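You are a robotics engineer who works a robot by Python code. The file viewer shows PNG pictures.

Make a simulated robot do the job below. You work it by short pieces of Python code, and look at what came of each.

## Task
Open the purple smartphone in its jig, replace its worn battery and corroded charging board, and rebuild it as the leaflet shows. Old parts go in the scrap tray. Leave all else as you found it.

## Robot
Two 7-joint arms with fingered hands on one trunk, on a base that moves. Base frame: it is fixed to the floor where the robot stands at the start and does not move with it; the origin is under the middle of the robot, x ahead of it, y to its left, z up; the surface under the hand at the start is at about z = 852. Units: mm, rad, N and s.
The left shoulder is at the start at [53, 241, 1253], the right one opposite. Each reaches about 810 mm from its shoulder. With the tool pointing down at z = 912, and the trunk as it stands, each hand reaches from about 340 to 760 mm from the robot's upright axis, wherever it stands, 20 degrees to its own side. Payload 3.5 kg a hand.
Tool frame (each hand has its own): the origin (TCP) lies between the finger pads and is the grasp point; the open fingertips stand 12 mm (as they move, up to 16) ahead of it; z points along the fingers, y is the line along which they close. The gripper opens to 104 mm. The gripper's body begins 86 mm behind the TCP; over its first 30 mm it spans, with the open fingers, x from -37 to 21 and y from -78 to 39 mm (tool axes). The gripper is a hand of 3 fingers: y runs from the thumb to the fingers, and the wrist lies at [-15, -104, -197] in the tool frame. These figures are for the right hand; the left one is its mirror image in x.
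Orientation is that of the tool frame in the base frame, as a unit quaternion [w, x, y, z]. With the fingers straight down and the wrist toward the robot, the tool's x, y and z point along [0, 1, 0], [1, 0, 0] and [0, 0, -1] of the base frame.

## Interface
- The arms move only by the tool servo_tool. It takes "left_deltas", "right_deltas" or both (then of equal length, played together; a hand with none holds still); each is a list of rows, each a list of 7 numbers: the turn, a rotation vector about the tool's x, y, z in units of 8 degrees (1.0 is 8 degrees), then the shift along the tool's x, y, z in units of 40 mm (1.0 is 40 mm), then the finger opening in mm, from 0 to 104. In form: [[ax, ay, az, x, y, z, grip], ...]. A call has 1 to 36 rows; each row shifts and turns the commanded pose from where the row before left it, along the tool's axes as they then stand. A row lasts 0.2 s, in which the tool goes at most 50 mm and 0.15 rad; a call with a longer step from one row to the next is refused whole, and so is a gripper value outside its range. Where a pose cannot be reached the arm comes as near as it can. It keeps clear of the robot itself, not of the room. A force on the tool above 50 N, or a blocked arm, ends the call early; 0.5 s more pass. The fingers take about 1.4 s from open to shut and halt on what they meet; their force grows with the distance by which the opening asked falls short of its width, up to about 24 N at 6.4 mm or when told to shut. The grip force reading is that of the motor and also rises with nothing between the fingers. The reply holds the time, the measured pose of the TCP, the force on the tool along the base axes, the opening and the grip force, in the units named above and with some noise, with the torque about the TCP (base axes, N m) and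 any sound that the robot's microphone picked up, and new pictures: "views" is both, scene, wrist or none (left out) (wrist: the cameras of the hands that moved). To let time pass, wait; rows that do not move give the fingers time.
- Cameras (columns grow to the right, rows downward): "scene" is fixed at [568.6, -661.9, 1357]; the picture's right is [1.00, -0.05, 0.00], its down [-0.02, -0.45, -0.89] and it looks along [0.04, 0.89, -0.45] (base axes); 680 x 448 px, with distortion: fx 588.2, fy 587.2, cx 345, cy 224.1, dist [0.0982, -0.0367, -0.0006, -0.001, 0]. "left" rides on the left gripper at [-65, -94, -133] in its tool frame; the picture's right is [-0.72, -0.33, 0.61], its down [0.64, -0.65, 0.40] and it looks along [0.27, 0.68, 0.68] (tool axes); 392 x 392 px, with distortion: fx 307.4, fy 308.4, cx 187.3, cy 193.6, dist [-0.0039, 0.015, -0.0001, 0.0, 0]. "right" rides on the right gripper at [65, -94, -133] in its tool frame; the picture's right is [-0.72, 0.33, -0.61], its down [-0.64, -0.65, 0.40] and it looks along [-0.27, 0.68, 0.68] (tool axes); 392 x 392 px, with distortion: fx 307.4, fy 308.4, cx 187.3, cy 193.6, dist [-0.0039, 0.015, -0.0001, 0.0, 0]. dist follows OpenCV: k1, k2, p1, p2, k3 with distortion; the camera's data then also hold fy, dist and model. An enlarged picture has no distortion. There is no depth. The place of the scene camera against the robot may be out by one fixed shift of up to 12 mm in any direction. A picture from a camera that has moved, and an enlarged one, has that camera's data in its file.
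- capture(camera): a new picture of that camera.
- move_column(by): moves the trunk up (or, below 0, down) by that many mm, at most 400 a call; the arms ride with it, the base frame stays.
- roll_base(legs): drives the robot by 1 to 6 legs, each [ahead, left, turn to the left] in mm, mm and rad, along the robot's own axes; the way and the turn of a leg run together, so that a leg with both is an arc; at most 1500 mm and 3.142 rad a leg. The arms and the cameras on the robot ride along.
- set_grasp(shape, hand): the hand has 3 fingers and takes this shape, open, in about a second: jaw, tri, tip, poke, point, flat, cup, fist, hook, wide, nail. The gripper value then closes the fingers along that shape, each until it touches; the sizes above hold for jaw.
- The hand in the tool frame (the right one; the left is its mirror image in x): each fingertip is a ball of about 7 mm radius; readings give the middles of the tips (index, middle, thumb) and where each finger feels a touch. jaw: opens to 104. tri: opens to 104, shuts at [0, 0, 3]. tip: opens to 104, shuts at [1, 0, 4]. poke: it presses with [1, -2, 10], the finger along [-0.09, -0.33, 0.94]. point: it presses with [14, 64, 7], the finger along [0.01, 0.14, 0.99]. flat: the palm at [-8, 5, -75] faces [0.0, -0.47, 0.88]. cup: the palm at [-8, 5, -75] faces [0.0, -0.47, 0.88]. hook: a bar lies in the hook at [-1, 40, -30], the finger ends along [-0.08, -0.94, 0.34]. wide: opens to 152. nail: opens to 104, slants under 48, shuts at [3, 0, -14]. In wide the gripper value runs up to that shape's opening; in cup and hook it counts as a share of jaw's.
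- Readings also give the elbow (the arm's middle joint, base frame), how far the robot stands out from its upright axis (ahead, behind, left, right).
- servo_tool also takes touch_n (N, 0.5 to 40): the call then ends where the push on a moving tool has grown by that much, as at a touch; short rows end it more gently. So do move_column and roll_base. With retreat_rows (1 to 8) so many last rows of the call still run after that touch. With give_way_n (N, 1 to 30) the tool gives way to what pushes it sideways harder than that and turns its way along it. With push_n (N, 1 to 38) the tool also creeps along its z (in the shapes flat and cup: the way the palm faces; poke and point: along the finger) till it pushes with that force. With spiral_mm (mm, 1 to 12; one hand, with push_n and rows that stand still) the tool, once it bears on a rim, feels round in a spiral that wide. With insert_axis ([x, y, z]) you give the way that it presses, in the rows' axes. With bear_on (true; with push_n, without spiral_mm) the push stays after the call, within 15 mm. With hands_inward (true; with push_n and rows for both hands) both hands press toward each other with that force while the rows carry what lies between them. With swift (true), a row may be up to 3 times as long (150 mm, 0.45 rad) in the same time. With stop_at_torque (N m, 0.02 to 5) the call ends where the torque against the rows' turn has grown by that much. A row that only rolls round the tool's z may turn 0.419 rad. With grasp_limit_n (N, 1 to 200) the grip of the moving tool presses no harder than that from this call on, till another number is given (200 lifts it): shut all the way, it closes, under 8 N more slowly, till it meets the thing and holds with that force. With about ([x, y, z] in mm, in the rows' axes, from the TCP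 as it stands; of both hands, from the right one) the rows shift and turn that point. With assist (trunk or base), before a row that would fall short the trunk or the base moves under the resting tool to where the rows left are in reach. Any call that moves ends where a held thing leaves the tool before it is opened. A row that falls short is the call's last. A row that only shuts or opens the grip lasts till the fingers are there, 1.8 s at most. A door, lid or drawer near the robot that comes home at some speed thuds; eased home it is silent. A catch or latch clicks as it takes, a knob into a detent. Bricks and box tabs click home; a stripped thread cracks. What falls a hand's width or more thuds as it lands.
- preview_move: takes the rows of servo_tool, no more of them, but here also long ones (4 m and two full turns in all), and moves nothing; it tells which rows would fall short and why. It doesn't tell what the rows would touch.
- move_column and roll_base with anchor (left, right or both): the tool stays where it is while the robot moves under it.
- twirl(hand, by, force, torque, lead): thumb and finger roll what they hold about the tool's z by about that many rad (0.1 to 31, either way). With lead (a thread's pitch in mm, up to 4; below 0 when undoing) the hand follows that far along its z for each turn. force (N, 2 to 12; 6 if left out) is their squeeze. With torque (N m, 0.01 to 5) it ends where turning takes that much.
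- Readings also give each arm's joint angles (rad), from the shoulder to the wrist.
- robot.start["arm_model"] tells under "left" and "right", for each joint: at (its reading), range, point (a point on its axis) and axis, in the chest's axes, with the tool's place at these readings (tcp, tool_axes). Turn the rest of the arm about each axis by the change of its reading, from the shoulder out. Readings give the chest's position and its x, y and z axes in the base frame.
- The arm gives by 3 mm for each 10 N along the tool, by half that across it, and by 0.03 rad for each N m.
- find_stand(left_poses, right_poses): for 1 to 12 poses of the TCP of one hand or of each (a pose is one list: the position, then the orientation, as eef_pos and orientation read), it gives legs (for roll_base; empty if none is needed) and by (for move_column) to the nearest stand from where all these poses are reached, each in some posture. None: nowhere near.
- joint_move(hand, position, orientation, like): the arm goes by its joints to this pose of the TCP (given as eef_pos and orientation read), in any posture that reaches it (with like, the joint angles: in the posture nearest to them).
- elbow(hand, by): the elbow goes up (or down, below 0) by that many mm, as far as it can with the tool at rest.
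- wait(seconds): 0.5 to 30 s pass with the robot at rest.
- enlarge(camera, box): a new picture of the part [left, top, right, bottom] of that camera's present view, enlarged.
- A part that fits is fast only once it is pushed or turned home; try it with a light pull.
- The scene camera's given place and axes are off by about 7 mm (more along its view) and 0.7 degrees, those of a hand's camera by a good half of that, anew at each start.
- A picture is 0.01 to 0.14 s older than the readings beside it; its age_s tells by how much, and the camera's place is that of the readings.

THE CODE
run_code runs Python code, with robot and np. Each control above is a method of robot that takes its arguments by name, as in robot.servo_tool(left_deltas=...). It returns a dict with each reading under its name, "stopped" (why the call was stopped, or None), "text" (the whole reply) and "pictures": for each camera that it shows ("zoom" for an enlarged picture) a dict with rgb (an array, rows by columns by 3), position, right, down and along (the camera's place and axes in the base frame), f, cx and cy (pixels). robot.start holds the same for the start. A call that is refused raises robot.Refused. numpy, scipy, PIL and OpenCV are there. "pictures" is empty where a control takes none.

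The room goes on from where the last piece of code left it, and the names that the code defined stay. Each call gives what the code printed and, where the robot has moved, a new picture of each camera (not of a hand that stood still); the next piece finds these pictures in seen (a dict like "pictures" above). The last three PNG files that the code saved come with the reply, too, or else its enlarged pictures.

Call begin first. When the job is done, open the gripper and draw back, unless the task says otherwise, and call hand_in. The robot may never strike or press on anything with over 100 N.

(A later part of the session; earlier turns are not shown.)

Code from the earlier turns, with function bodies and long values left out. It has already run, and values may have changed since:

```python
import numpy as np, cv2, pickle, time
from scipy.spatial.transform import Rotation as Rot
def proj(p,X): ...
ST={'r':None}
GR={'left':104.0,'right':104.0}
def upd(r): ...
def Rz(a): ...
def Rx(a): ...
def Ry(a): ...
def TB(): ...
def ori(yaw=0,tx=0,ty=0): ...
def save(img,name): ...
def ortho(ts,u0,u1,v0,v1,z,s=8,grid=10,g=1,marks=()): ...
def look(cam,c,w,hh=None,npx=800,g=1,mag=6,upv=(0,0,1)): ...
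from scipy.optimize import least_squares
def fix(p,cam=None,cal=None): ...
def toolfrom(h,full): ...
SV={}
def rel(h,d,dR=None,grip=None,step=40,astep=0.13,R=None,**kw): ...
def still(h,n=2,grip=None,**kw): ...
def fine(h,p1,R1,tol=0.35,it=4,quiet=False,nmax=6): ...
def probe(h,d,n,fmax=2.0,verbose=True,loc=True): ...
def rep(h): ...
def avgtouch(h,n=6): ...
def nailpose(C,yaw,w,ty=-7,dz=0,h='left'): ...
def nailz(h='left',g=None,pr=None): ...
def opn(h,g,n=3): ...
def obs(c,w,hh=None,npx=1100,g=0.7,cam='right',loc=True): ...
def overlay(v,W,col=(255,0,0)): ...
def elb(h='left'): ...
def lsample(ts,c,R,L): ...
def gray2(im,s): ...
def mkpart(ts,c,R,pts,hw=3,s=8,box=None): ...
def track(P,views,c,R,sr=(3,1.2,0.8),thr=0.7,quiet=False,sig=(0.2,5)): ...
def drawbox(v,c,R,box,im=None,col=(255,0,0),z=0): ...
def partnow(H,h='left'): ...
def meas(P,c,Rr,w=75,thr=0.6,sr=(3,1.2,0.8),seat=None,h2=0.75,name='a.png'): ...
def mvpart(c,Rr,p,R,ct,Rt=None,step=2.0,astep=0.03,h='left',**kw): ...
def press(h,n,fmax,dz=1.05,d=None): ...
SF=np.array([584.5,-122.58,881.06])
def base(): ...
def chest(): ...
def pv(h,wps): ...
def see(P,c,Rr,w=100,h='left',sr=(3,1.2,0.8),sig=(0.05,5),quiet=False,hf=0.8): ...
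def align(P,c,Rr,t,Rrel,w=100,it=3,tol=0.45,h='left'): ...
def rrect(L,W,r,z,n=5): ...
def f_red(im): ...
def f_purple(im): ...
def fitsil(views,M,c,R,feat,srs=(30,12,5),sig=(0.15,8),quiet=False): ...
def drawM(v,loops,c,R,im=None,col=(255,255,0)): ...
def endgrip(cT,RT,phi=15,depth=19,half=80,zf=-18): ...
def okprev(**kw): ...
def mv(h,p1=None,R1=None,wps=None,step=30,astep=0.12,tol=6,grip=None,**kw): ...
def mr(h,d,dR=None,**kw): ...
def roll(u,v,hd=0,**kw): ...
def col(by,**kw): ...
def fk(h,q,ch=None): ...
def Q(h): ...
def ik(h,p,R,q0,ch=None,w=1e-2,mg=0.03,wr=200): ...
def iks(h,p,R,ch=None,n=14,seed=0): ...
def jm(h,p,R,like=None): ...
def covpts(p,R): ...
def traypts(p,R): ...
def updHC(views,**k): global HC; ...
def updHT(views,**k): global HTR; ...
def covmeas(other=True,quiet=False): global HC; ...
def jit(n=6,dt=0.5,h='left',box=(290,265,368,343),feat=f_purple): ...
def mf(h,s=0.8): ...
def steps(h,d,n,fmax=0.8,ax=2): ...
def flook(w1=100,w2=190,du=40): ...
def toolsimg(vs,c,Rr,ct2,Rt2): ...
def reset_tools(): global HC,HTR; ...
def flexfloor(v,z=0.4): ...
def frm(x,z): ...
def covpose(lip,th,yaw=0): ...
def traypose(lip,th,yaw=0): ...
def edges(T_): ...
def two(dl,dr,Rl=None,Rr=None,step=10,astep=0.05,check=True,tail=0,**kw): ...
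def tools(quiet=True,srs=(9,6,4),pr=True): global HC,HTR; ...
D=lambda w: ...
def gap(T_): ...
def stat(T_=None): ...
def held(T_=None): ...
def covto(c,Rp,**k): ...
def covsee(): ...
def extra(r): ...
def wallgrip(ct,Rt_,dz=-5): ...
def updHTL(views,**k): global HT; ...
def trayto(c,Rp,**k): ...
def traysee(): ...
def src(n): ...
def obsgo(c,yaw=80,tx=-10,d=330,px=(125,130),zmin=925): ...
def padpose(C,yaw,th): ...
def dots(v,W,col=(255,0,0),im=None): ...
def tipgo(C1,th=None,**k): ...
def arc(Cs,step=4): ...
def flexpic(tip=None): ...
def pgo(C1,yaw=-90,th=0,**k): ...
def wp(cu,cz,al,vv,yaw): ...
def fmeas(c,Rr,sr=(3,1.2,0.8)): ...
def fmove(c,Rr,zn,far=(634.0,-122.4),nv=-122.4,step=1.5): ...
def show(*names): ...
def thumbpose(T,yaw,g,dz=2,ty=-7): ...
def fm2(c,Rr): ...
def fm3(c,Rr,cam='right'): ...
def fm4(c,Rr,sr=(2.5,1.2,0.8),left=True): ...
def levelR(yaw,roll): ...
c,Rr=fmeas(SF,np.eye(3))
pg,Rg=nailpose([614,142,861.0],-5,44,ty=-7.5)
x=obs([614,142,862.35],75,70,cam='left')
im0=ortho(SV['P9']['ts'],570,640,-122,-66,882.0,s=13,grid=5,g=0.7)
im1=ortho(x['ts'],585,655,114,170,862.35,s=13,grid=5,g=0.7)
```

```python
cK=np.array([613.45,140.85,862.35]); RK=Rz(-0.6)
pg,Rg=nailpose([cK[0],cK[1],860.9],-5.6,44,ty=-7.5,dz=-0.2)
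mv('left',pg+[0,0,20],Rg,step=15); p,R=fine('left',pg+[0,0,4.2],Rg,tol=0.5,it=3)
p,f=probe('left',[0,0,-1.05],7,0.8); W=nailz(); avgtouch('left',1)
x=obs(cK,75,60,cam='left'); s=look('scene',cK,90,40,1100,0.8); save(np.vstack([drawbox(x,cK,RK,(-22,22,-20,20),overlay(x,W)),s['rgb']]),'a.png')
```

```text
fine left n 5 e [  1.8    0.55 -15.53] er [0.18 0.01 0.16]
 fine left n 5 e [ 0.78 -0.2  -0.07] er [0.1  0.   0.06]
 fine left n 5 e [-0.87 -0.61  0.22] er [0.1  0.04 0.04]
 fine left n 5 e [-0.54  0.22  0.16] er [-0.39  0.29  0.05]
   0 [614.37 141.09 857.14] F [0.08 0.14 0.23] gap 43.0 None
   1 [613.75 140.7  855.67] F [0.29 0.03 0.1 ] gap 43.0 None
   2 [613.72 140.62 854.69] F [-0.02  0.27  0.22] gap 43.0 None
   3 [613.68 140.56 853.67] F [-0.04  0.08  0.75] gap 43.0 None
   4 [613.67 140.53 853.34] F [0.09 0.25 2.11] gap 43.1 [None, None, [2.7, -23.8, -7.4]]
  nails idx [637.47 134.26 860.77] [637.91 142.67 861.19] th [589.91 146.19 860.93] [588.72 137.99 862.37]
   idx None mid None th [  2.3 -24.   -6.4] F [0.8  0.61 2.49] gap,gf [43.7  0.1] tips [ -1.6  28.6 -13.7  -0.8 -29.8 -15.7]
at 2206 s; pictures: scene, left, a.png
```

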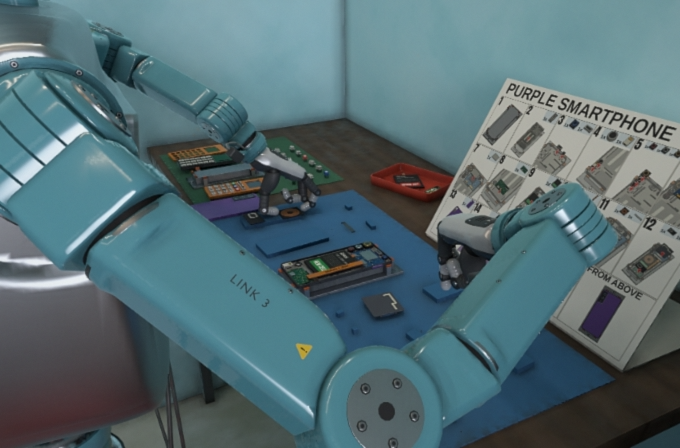

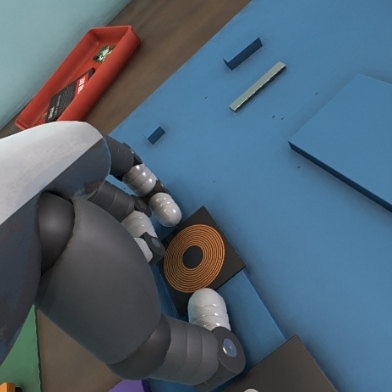

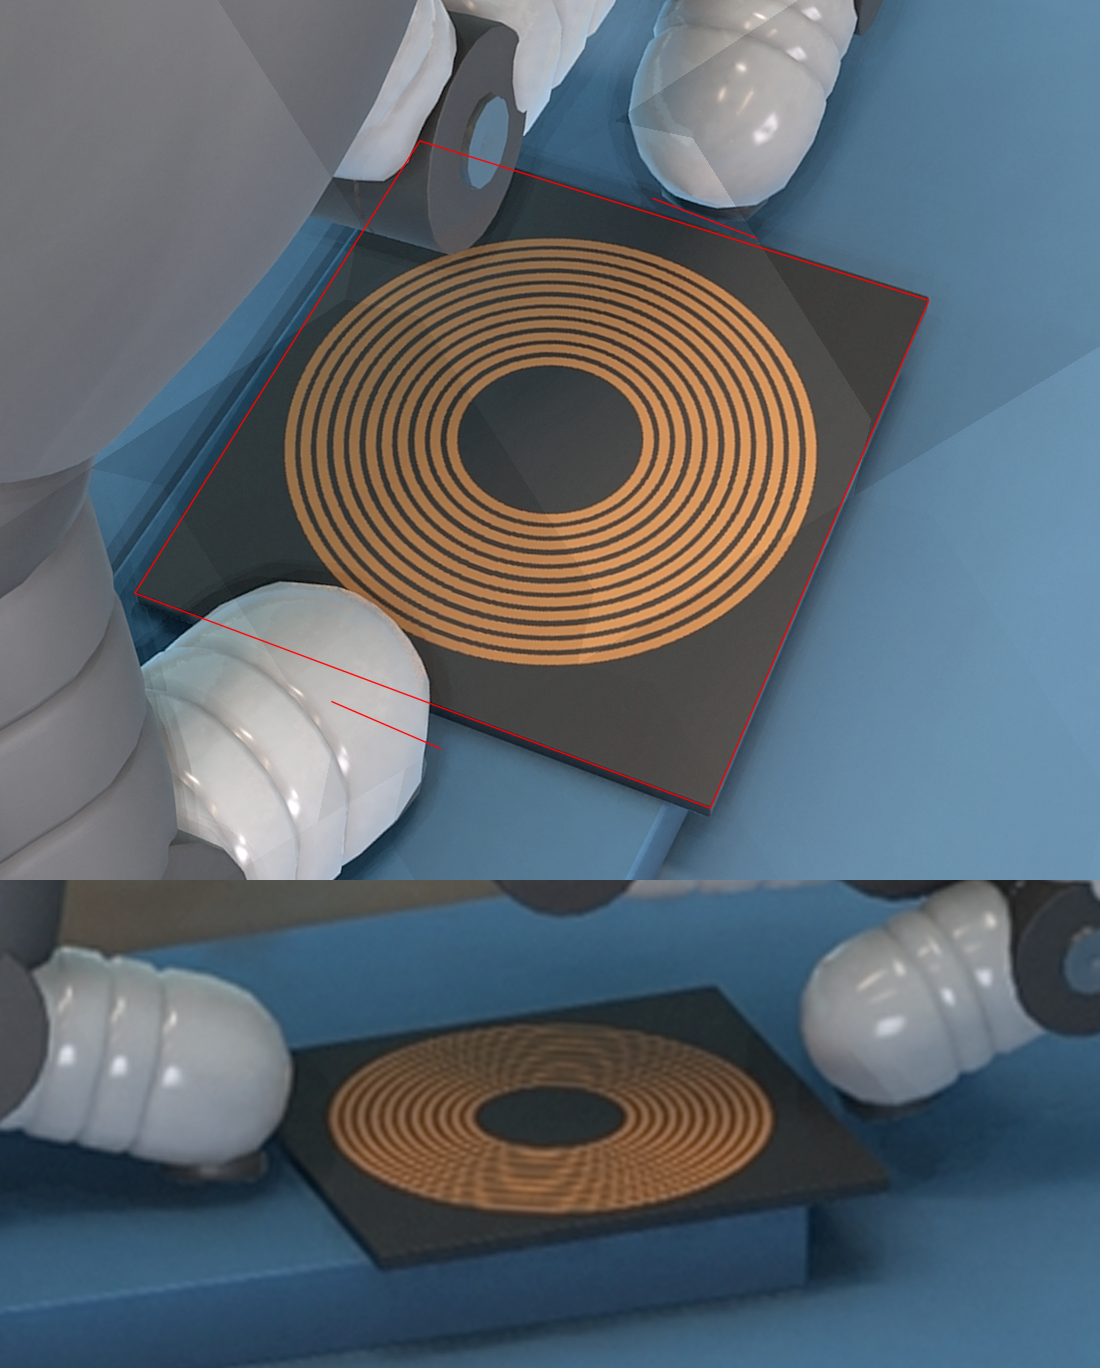

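```python
r=still('left',3,grip=30,grasp_limit_n=4.5); rep('left'); m=avgtouch('left',2)
if 36.5<ST['r']['left_finger_gap']<40:
    rel('left',[0,0,4],step=1.3); m=avgtouch('left',2)
x=obs(cK+[0,0,3],75,60,cam='left'); s=look('scene',cK+[0,0,3],90,40,1100,0.8); save(np.vstack([x['rgb'],s['rgb']]),'a.png')
```

```text
left p [615.04 140.73 853.1 ] F [-0.16  0.02  2.37] gap 39.3 gf 3.9 [[1.1, 22.3, -8.1], None, [1.7, -24.0, -7.0]]
   idx [ 0.85 21.65 -8.  ] mid None th [  2.2 -22.8  -7.1] F [-0.3   0.43  2.01] gap,gf [39.3  4.9] tips [ -0.6  26.2 -14.6  -1.3 -29.4 -14.8]
   idx [ 3.  21.9 -8. ] mid None th [  1.85 -22.2   -6.75] F [-0.06  0.    0.15] gap,gf [38.9  4.6] tips [ -0.6  26.2 -14.6  -1.3 -29.4 -14.8]
at 2211 s; pictures: scene, left, a.png
```

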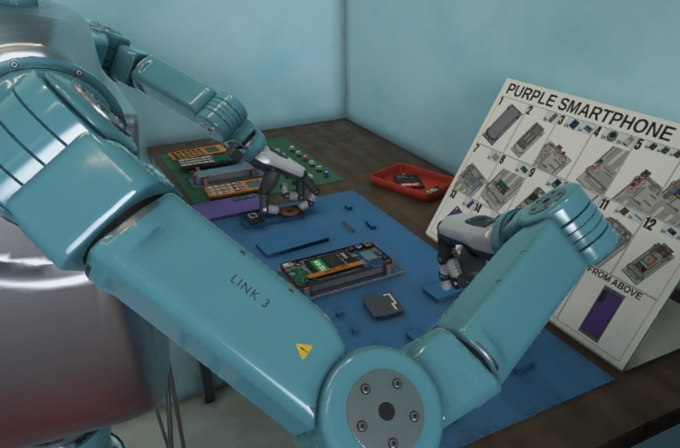

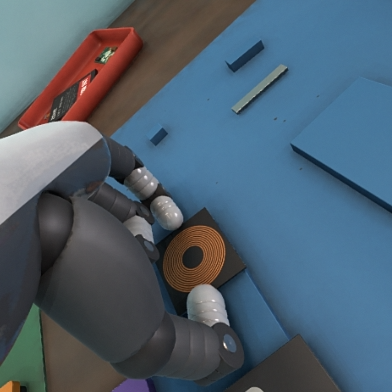

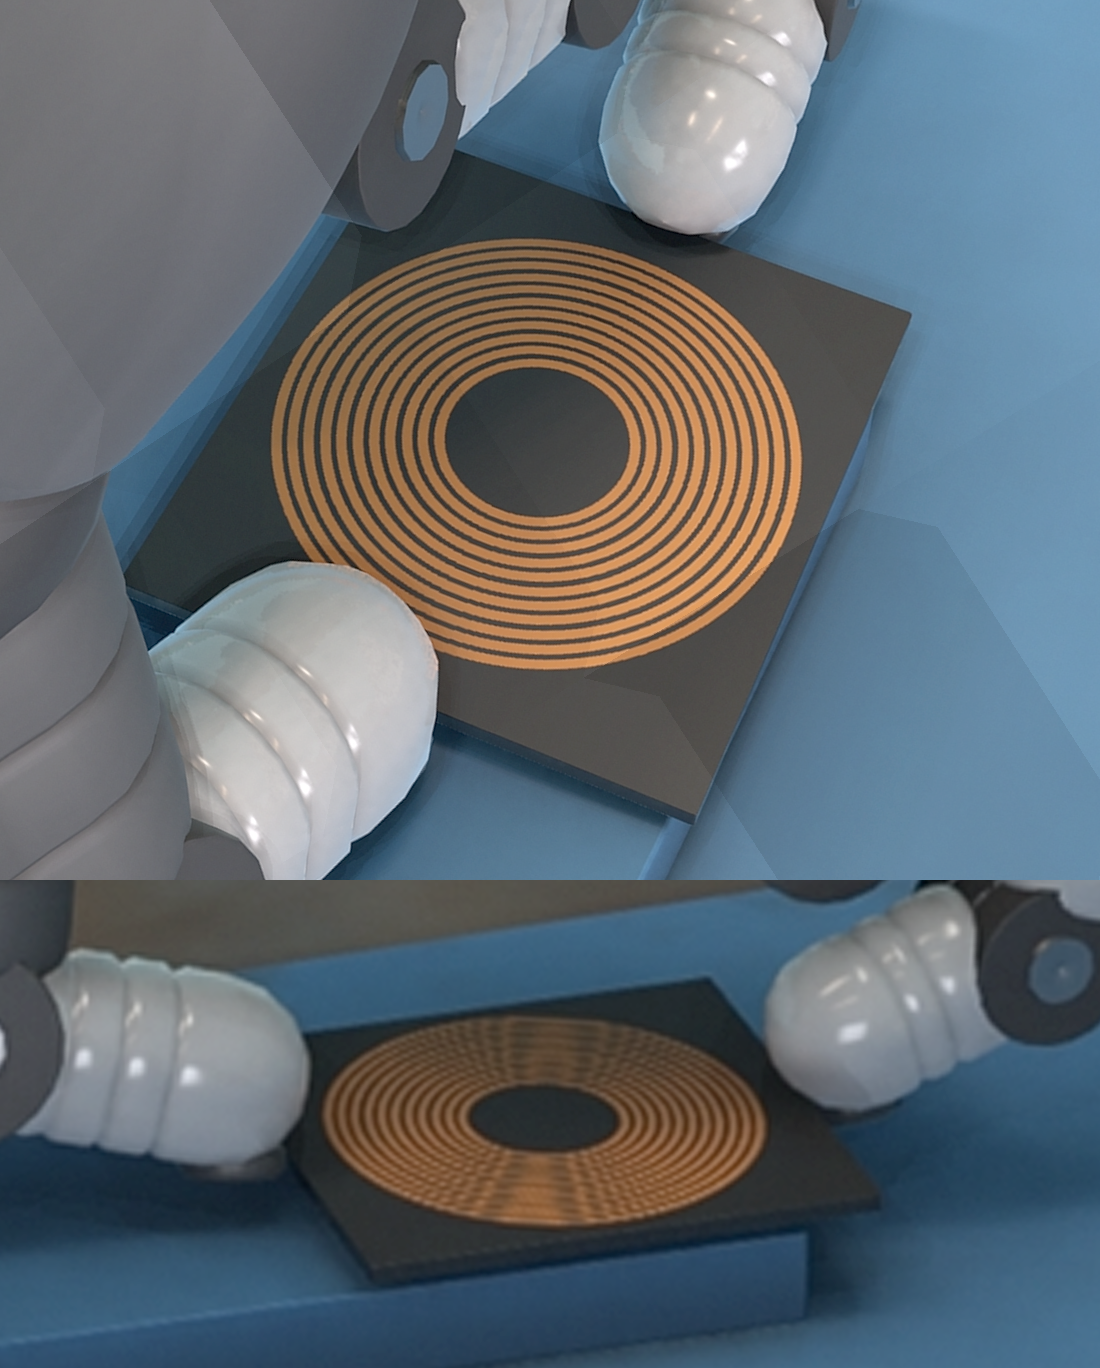

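```python
def f_lab(im): 
    f=np.log(im.astype(np.float32)+15); return cv2.GaussianBlur(f,(0,0),1.2)
def fitedge(views,E,c,R,srs=(2.0,0.8,0.4),sig=(0.1,4),thr=0.12,quiet=False):
    # E: list of (points Nx3, outward normals Nx3, feat(v)->HxWxC, polarity) ; polarity +1: brighter inside, 0: any
    c=np.array(c,float); c0,R0=c.copy(),R.copy(); FF={}
    for sr in srs:
        ob=[]
        for k,v in enumerate(views):
            blank=(v['rgb'].sum(2)==0).astype(np.float32); H,W=blank.shape
            for j,(Qs,Ns,feat,pol) in enumerate(E):
                if (k,feat) not in FF: F=feat(v['rgb']); FF[k,feat]=F if F.ndim==3 else F[...,None]
                F=FF[k,feat]; s=np.arange(-sr-0.3,sr+0.301,0.05)
                for q,n in zip(Qs,Ns):
                    xy=proj(v,(q+s[:,None]*n)@R.T+c).astype(np.float32)
                    if xy.min()<1 or xy[:,0].max()>W-2 or xy[:,1].max()>H-2: continue
                    if cv2.remap(blank,xy[None,:,0],xy[None,:,1],cv2.INTER_NEAREST).max()>0: continue
                    pr=cv2.remap(F,xy[None,:,0],xy[None,:,1],cv2.INTER_LINEAR)[0].reshape(len(s),-1); d=pr[:-6]-pr[6:]
                    g=np.linalg.norm(d,axis=1)/np.sqrt(d.shape[1]) if pol==0 else pol*d.mean(1); i=int(np.argmax(g))
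                    if g[i]<thr or i in(0,len(g)-1): continue
                    den=g[i-1]-2*g[i]+g[i+1]; off=s[i+3]+(0.05*.5*(g[i-1]-g[i+1])/den if den<-1e-6 else 0)
                    Y=c+R@(q+off*n); t=R@np.cross(n,[0,0,1]) if abs(n[2])<0.9 else R@[1,0,0]; pn=np.cross(Y-v['position'],t); pn/=np.linalg.norm(pn)
                    ob.append((q,Y,pn,k,j))
        if len(ob)<8: print('fitedge: too few',len(ob)); return c,R,None
        Q=np.array([o[0] for o in ob]); Y=np.array([o[1] for o in ob]); PN=np.array([o[2] for o in ob])
        def f(x):
            X=Q@(Rot.from_rotvec(x[:3]).as_matrix()@R0).T+c0+x[3:]
            return np.r_[((X-Y)*PN).sum(1)/0.06,x[:3]/sig[0],x[3:]/sig[1]]
        x0=np.r_[Rot.from_matrix(R@R0.T).as_rotvec(),c-c0]
        so=least_squares(f,x0,x_scale=[.01]*3+[1]*3,loss='soft_l1',f_scale=2); so=least_squares(f,so.x,x_scale=[.01]*3+[1]*3,loss='cauchy',f_scale=1.5)
        R=Rot.from_rotvec(so.x[:3]).as_matrix()@R0; c=c0+so.x[3:]
    sd=np.sqrt(np.diag(np.linalg.inv(so.jac.T@so.jac)))
    if not quiet: print('fitedge n',np.bincount([o[3] for o in ob]),np.bincount([o[4] for o in ob]),'c',c,'rot',np.degrees(Rot.from_matrix(R).as_rotvec()),'res',np.round(np.median(np.abs(so.fun[:-6]))*0.06,3),'sd',np.degrees(sd[:3]),sd[3:])
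    return c,R,len(ob)
def f_orange(im):
    f=im.astype(np.float32)+8; m=np.clip((np.log(f[...,0]/f[...,2])-0.2)/0.4,0,1)
    return cv2.GaussianBlur(cv2.morphologyEx(m,cv2.MORPH_CLOSE,cv2.getStructuringElement(cv2.MORPH_ELLIPSE,(17,17))),(0,0),1.2)
def circ(r,z=0,n=48,cen=(0,0)):
    a=np.arange(n)*2*np.pi/n; N=np.c_[np.cos(a),np.sin(a),0*a]; return N*r+[cen[0],cen[1],z],N
def seg(a,b,n,nrm):
    t=(np.arange(n)+.5)/n; return np.array(a,float)+t[:,None]*(np.array(b,float)-a),np.tile(np.array(nrm,float),(n,1))
EK=[(*circ(18.05),f_orange,1),(*circ(6.35,n=24),f_orange,-1),(*seg([22,-19.5,0],[22,19.5,0],16,[1,0,0]),f_lab,0),(*seg([-22,-19.5,-1.35],[-22,19.5,-1.35],12,[-1,0,0]),f_lab,0),(*seg([-21,-20,0],[21,-20,0],16,[0,-1,0]),f_lab,0)]
BK=(-22,22,-20,20)
cK2,RK2,n=fitedge([x],EK,cK+[-0.3,0.8,2.5],Rz(-2.5),srs=(2,1,0.4))
p,R=toolfrom('left',fix(x['ts'][0])); HK=(R.T@(cK2-p),R.T@RK2); print(HK[0])
save(drawbox(x,cK2,RK2,BK),'a.png')
```

```text
fitedge n [100] [44 24 15  1 16] c [612.94 141.5  865.59] rot [ 3.57  0.7  -0.71] res 0.038 sd [0.12 0.1  0.09] [0.07 0.03 0.1 ]
[-1.06 -0.65 -9.21]
at 2211 s; pictures: a.png
```

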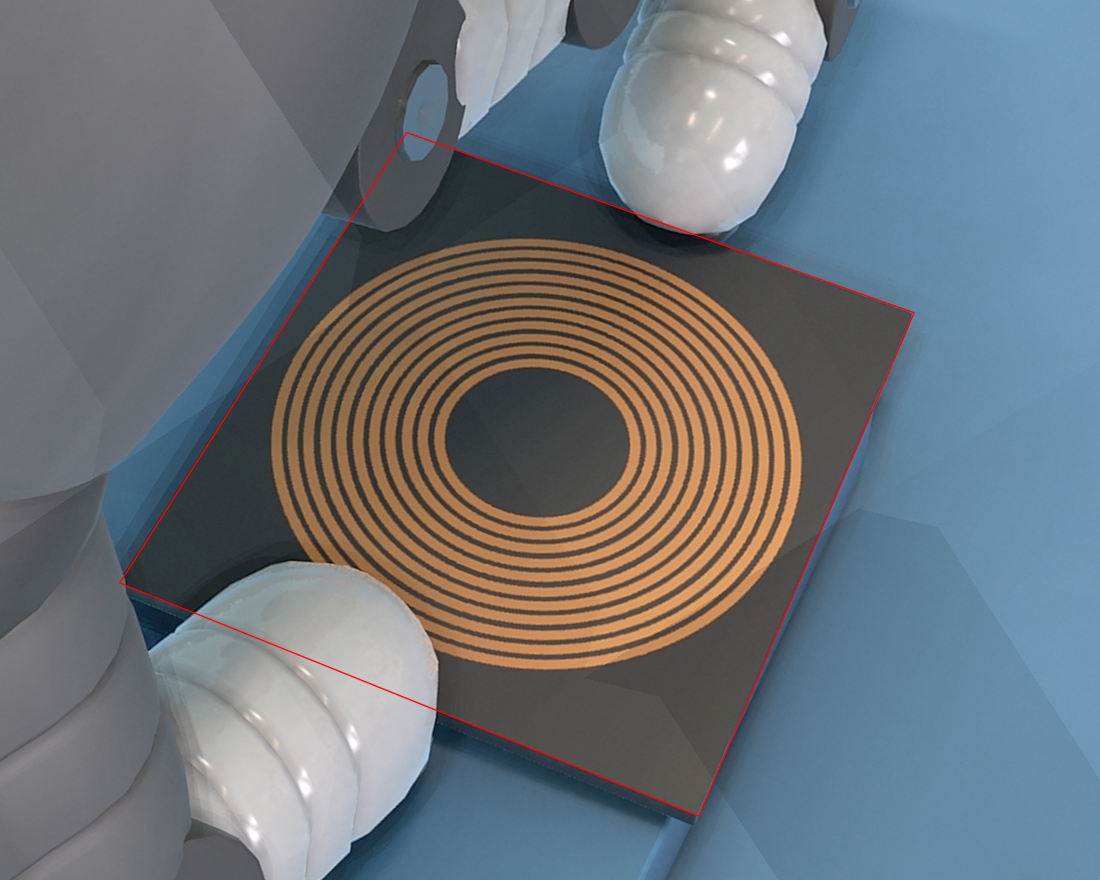

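```python
SK=np.array([599.0,-94.5,882.0])
def emeas(E,box,c,Rr,seat=None,w=80,srs=(2,1,0.4),right=True,hf=0.75,sig=(0.1,4),name='a.png'):
    vs=[obs(c,w,w*hf,cam='left')]
    if right: vs.append(obs(c,w,w*0.45))
    c,Rr,n=fitedge(vs,E,c,Rr,srs=srs,sig=sig); ims=[]
    for v in vs:
        im=drawbox(v,c,Rr,box)
        if seat is not None: im=drawbox(v,seat,np.eye(3),box,im,(255,255,0))
        ims.append(im)
    save(np.vstack(ims),name); p,R=toolfrom('left',fix(vs[0]['ts'][0])); return c,Rr,p,R
c,Rr,p,R=partnow(HK); c,Rr,st=mvpart(c,Rr,p,R,[611,138,872],step=3)
for tgt in ([603,60,876],[600,-20,890],SK+[0,0,8]):
    if st: break
    c,Rr,p,R=partnow(HK); c,Rr,st=mvpart(c,Rr,p,R,tgt,np.eye(3),step=6,astep=0.02); elb()
if not st:
    c,Rr,p,R=partnow(HK); c,Rr,p,R=emeas(EK,BK,c,Rr,SK)
```

```text
left p [611.82 137.25 862.8 ] F [-0.26 -0.32 -0.31] gap 38.9 gf 4.5 [[3.5, 22.3, -8.3], None, [1.7, -21.8, -7.0]]
   left p [605.45  59.89 866.4 ] F [ 0.24  0.21 -0.13] gap 39.2 gf 4.4 [[2.6, 22.0, -8.1], None, [2.5, -21.4, -6.8]]
   elbow [ 402.23  374.36 1118.4 ] [1.281, 1.026, -1.625, 2.265, 0.513, -1.066, 1.475]
   left p [600.48 -19.74 882.  ] F [0.12 0.17 0.02] gap 39.2 gf 4.3 [[2.8, 21.5, -8.4], None, [2.4, -21.2, -6.9]]
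   elbow [ 457.62  315.81 1099.  ] [1.292, 0.757, -1.602, 2.255, 0.494, -1.288, 1.593]
   left p [599.52 -95.59 880.5 ] F [ 0.18  0.23 -0.46] gap 39.2 gf 4.2 [[3.6, 21.7, -8.2], None, [1.8, -21.7, -7.0]]
   elbow [ 496.51  244.1  1082.5 ] [1.297, 0.485, -1.611, 2.138, 0.482, -1.426, 1.686]
fitedge n [102  76] [89 43 17 13 16] c [598.28 -94.53 889.71] rot [ 2.48 -0.82 -0.61] res 0.054 sd [0.07 0.07 0.08] [0.01 0.01 0.02]
at 2223 s; pictures: scene, left, a.png
```

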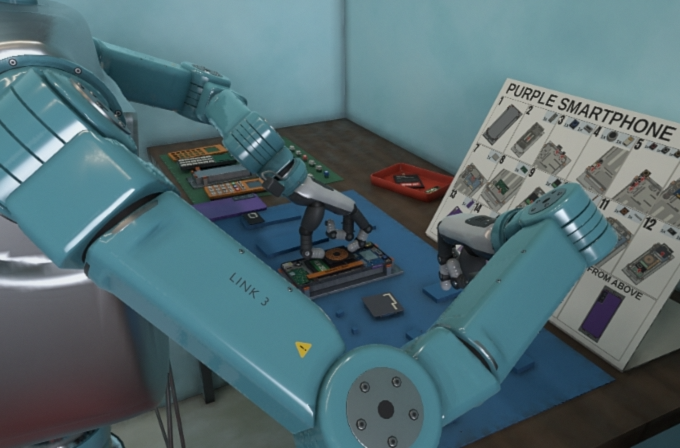

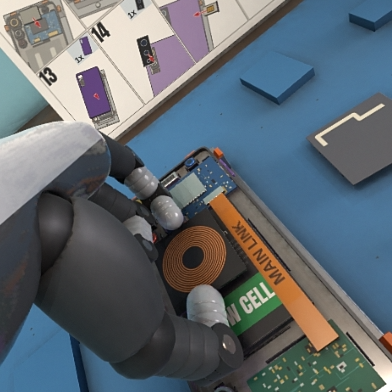

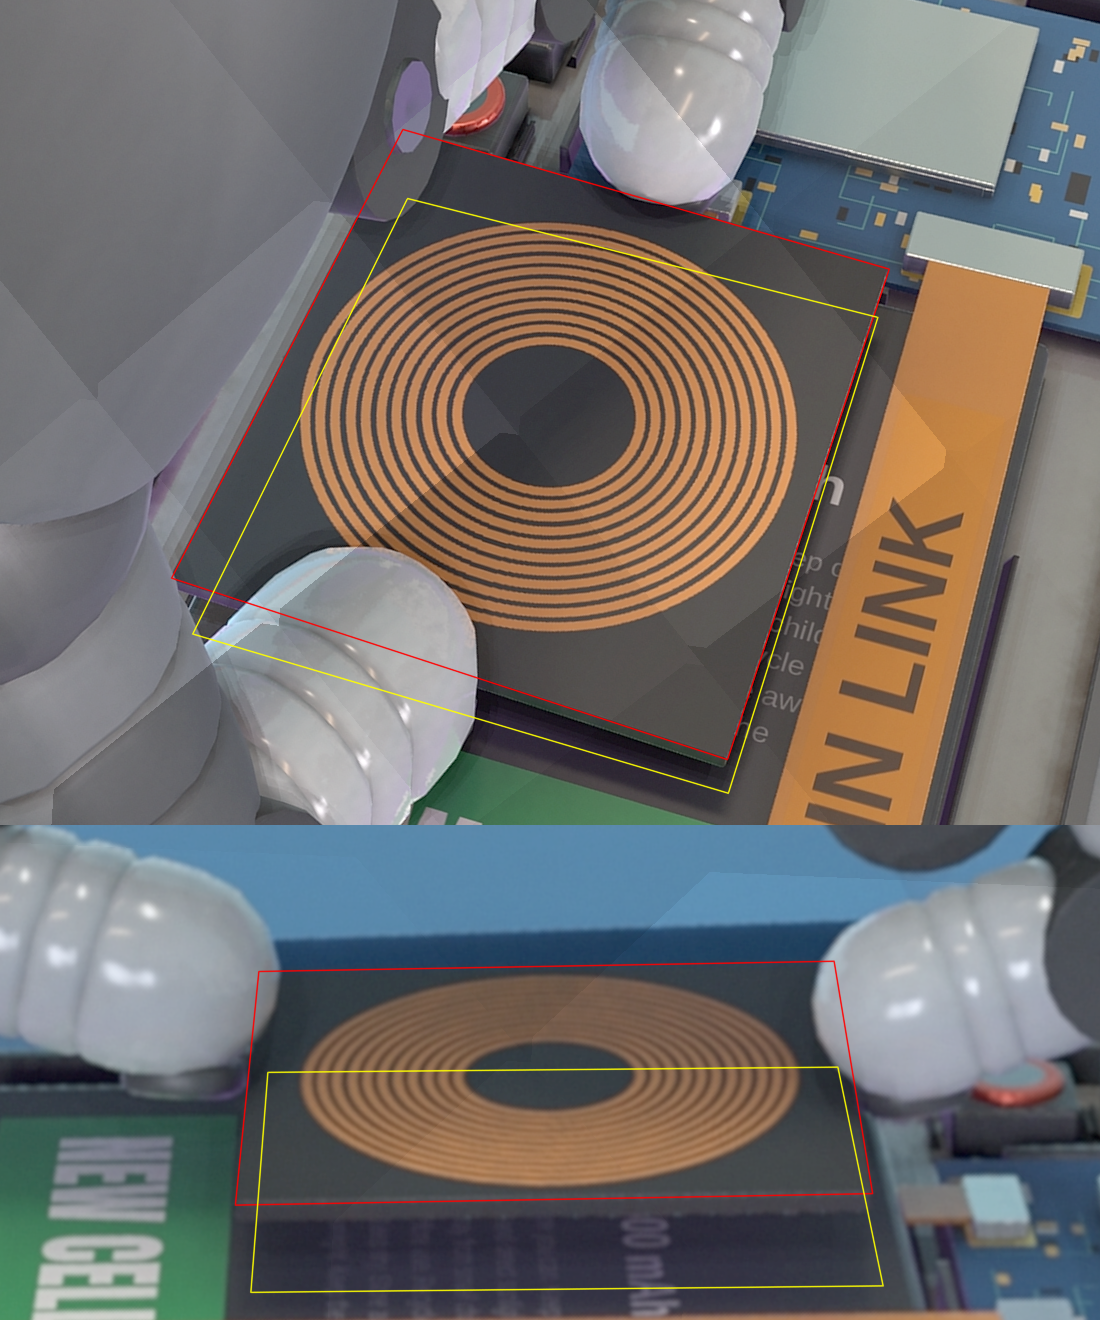

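```python
c,Rr,st=mvpart(c,Rr,p,R,SK+[0,0,2.2],Rx(1.5),step=2); c,Rr,p,R=emeas(EK,BK,c,Rr,SK)
if np.abs((c-SK)[:2]).max()>0.5: c,Rr,st=mvpart(c,Rr,p,R,SK+[0,0,1.2],None,step=2); c,Rr,p,R=emeas(EK,BK,c,Rr,SK)
if np.abs((c-SK)[:2]).max()<1.0:
    print(press('left',5,4.5)); c,Rr,p,R=emeas(EK,BK,SK+[0,0,0.3],np.eye(3),SK)
```

```text
left p [600.05 -94.18 875.3 ] F [ 0.16 -0.06 -0.2 ] gap 39.2 gf 4.6 [[2.4, 21.9, -7.4], None, [2.3, -22.1, -6.9]]
fitedge n [99 77] [91 43 16 10 16] c [598.94 -94.94 884.5 ] rot [ 2.09 -0.08 -0.17] res 0.051 sd [0.06 0.07 0.08] [0.01 0.01 0.02]
   left p [599.2  -95.56 874.2 ] F [-0.14 -0.02 -0.04] gap 39.2 gf 4.3 [[3.3, 22.1, -8.2], None, [1.7, -21.8, -7.2]]
   left p [600.26 -96.37 873.2 ] F [ 0.15  0.11 -0.1 ] gap 39.3 gf 4.4 [[2.7, 21.3, -8.4], None, [1.5, -21.3, -7.5]]
   left p [600.22 -96.46 872.9 ] F [-0.1   0.19  2.15] gap 39.5 gf 4.7 [[2.8, 23.0, -8.4], None, [1.8, -21.8, -7.8]]
   left p [599.87 -95.31 873.1 ] F [-0.33  0.31  4.22] gap 39.6 gf 5.1 [[2.8, 21.8, -8.2], None, [1.6, -23.0, -6.1]]
   left p [599.87 -95.31 873.1 ] F [-0.18  0.04  4.44] gap 39.6 gf 4.4 [[3.0, 22.3, -8.4], None, [1.8, -23.2, -6.9]]
None
fitedge n [98 71] [90 42 12 10 15] c [599.25 -94.7  882.04] rot [ 0.34  0.08 -0.24] res 0.058 sd [0.06 0.07 0.1 ] [0.01 0.02 0.02]
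at 2230 s; pictures: scene, left, a.png
```

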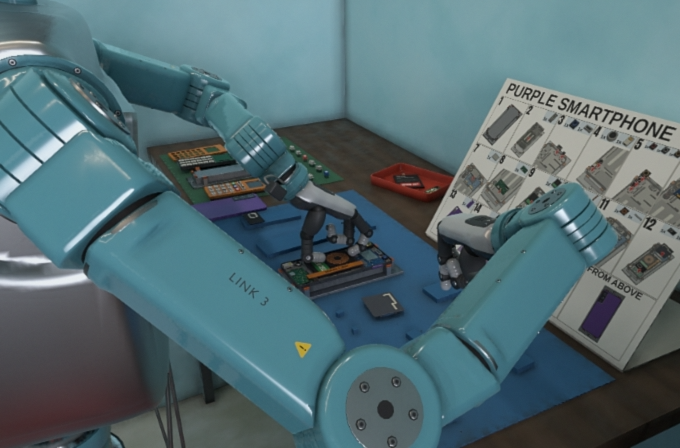

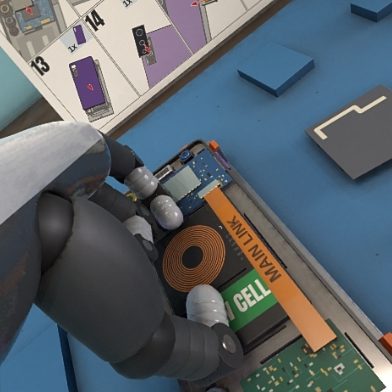

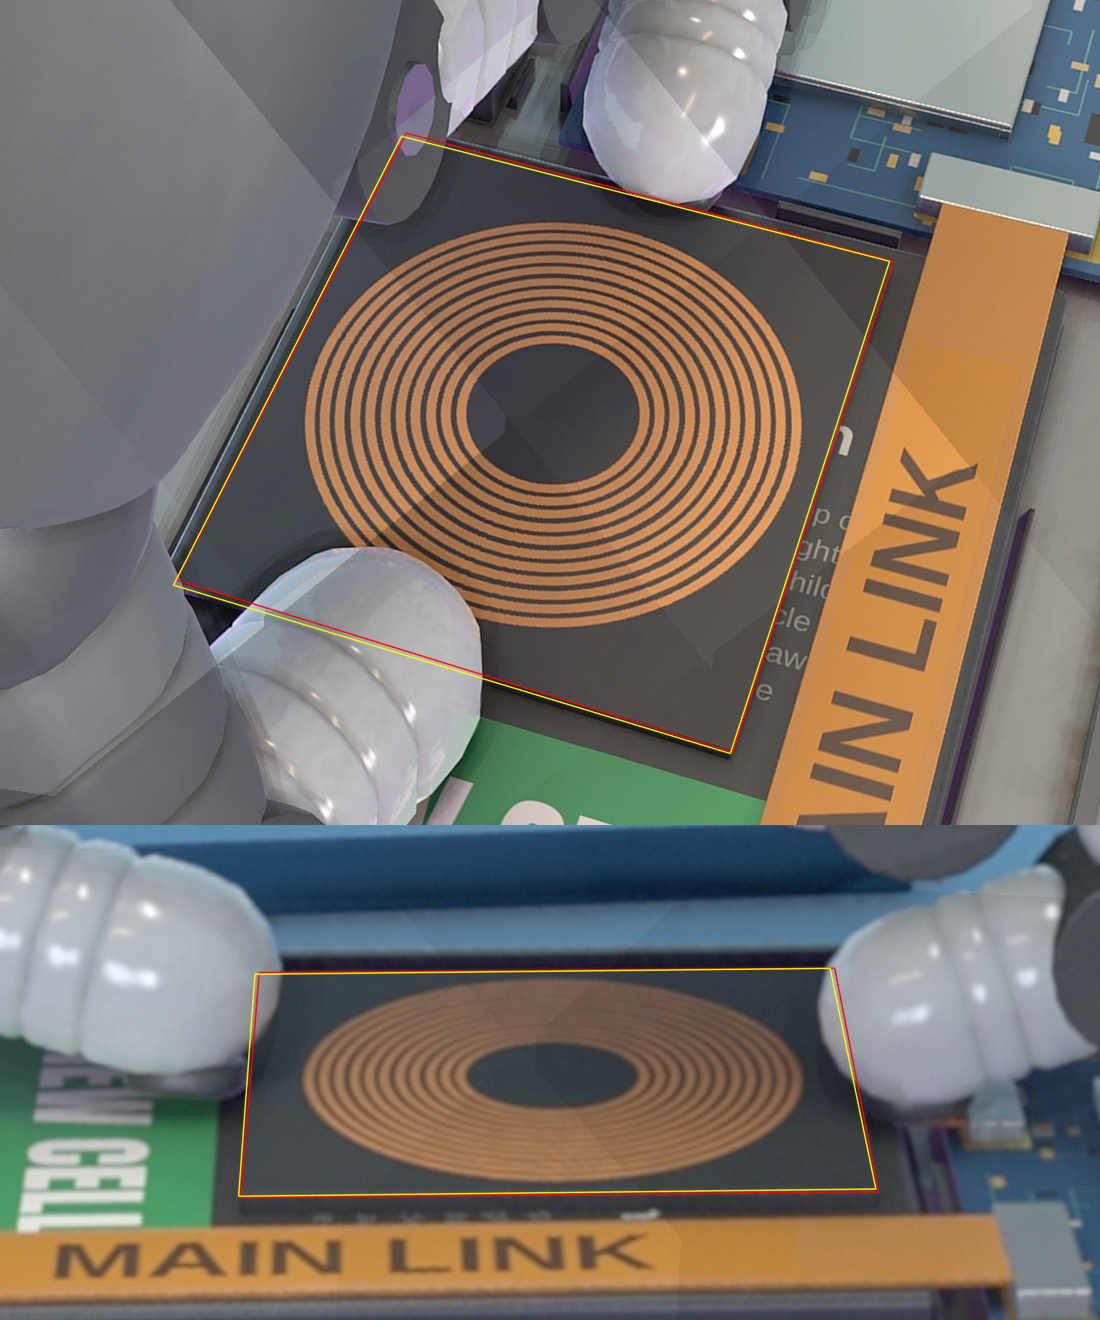

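```python
rel('left',[0,0,1.05]); r=still('left',3,grip=44); rep('left'); rel('left',[0,0,8],step=2); rep('left')
still('left',3,grip=20,grasp_limit_n=200); c,Rr,p,R=emeas(EK,BK,SK,np.eye(3),SK); W=nailz()
if np.abs((c-SK)[:2]).max()<1.0:
    rel('left',[0,0,-(W[:,2].min()-882-1.6)],step=2); print(press('left',6,6)); c,Rr,p,R=emeas(EK,BK,SK,np.eye(3),SK)
```

```text
left p [599.05 -95.16 874.1 ] F [0.35 0.04 1.43] gap 42.0 gf 0.0 [None, None, [3.1, -24.5, -6.5]]
   left p [600.28 -93.41 880.4 ] F [-0.4   1.06 -0.2 ] gap 43.4 gf 0.0 None
fitedge n [74 56] [72 34  2  7 15] c [599.23 -94.36 881.95] rot [ 0.33  0.11 -0.26] res 0.045 sd [0.07 0.08 0.09] [0.02 0.02 0.02]
  nails idx [ 610.75 -100.07  888.48] [610.97 -91.64 888.29] th [586.64 -91.12 887.69] [585.65 -99.23 889.72]
   left p [600.26 -95.16 874.3 ] F [0.3  0.23 0.15] gap 19.1 gf 0.0 None
   left p [600.04 -95.17 873.9 ] F [ 0.   -0.21  1.9 ] gap 19.8 gf 0.0 [[-1.4, 17.6, -6.0], None, [2.4, -19.2, -7.8]]
  >> heard: snap
heard
fitedge n [72 43] [57 37  2  4 15] c [598.99 -94.52 882.18] rot [ 0.49  0.11 -0.13] res 0.055 sd [0.08 0.12 0.12] [0.02 0.02 0.02]
at 2239 s; pictures: scene, left, a.png
```

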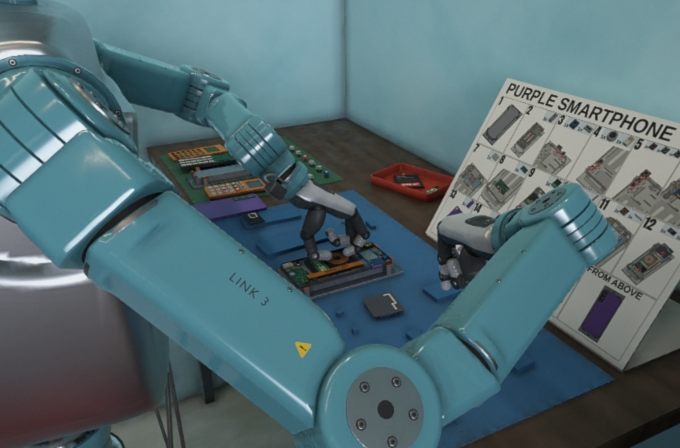

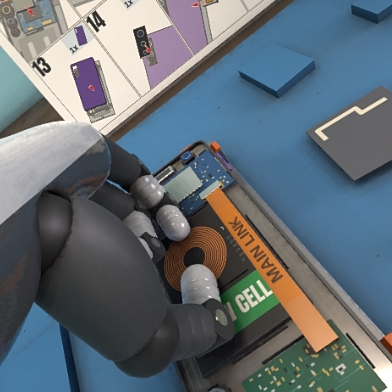

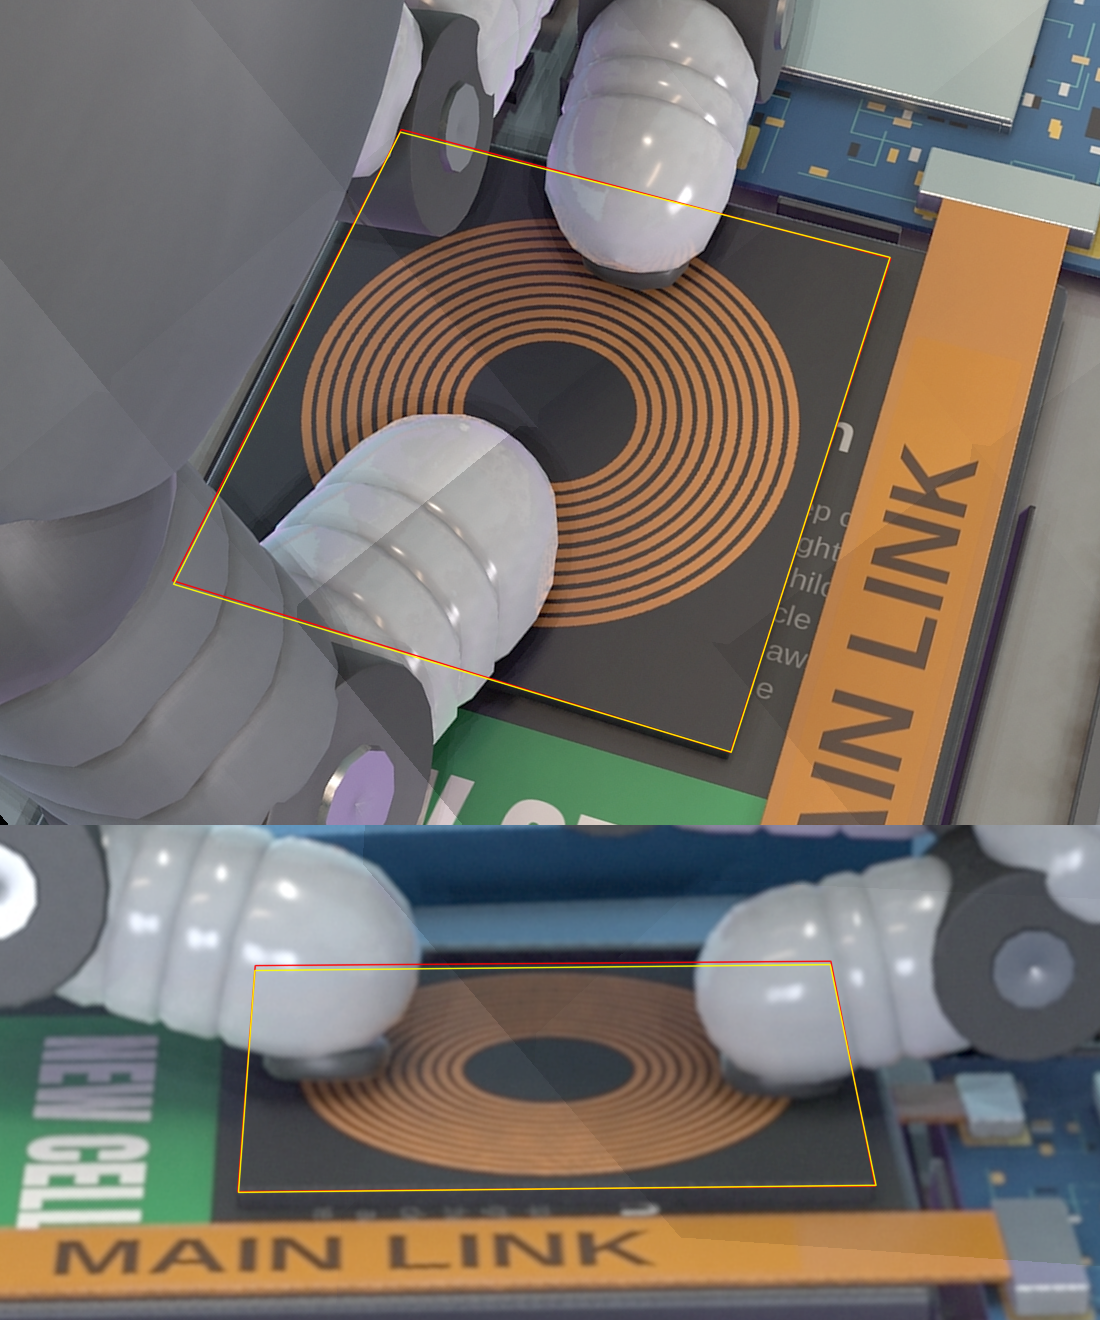

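```python
rel('left',[0,0,6],step=2); mr('left',[0,0,45],step=15); opn('left',44)
pg,Rg=nailpose([690.5,45.5,854.2],-92,43.85,ty=-6)
mv('left',wps=[([640,-30,930],ori(-48,0,-6)),(pg+[0,0,45],Rg)],step=25); elb(); upd(robot.wait(seconds=0.5))
x=obs([690.5,45.5,855.9],70,55,cam='left')
im0=ortho(SV['P4']['ts'],618,645,-139,-83,881.67,s=20,grid=5,g=0.7); im1=ortho(x['ts'],677,704,17.5,73.5,855.9,s=20,grid=5,g=0.7)
save(np.vstack([im0,im1]),'a.png'); save(x['rgb'],'b.png')
```

```text
elbow [ 487.03  285.71 1125.4 ] [1.414, 0.634, -1.447, 1.251, 1.995, -1.21, -1.117]
at 2245 s; pictures: scene, left, a.png, b.png
```

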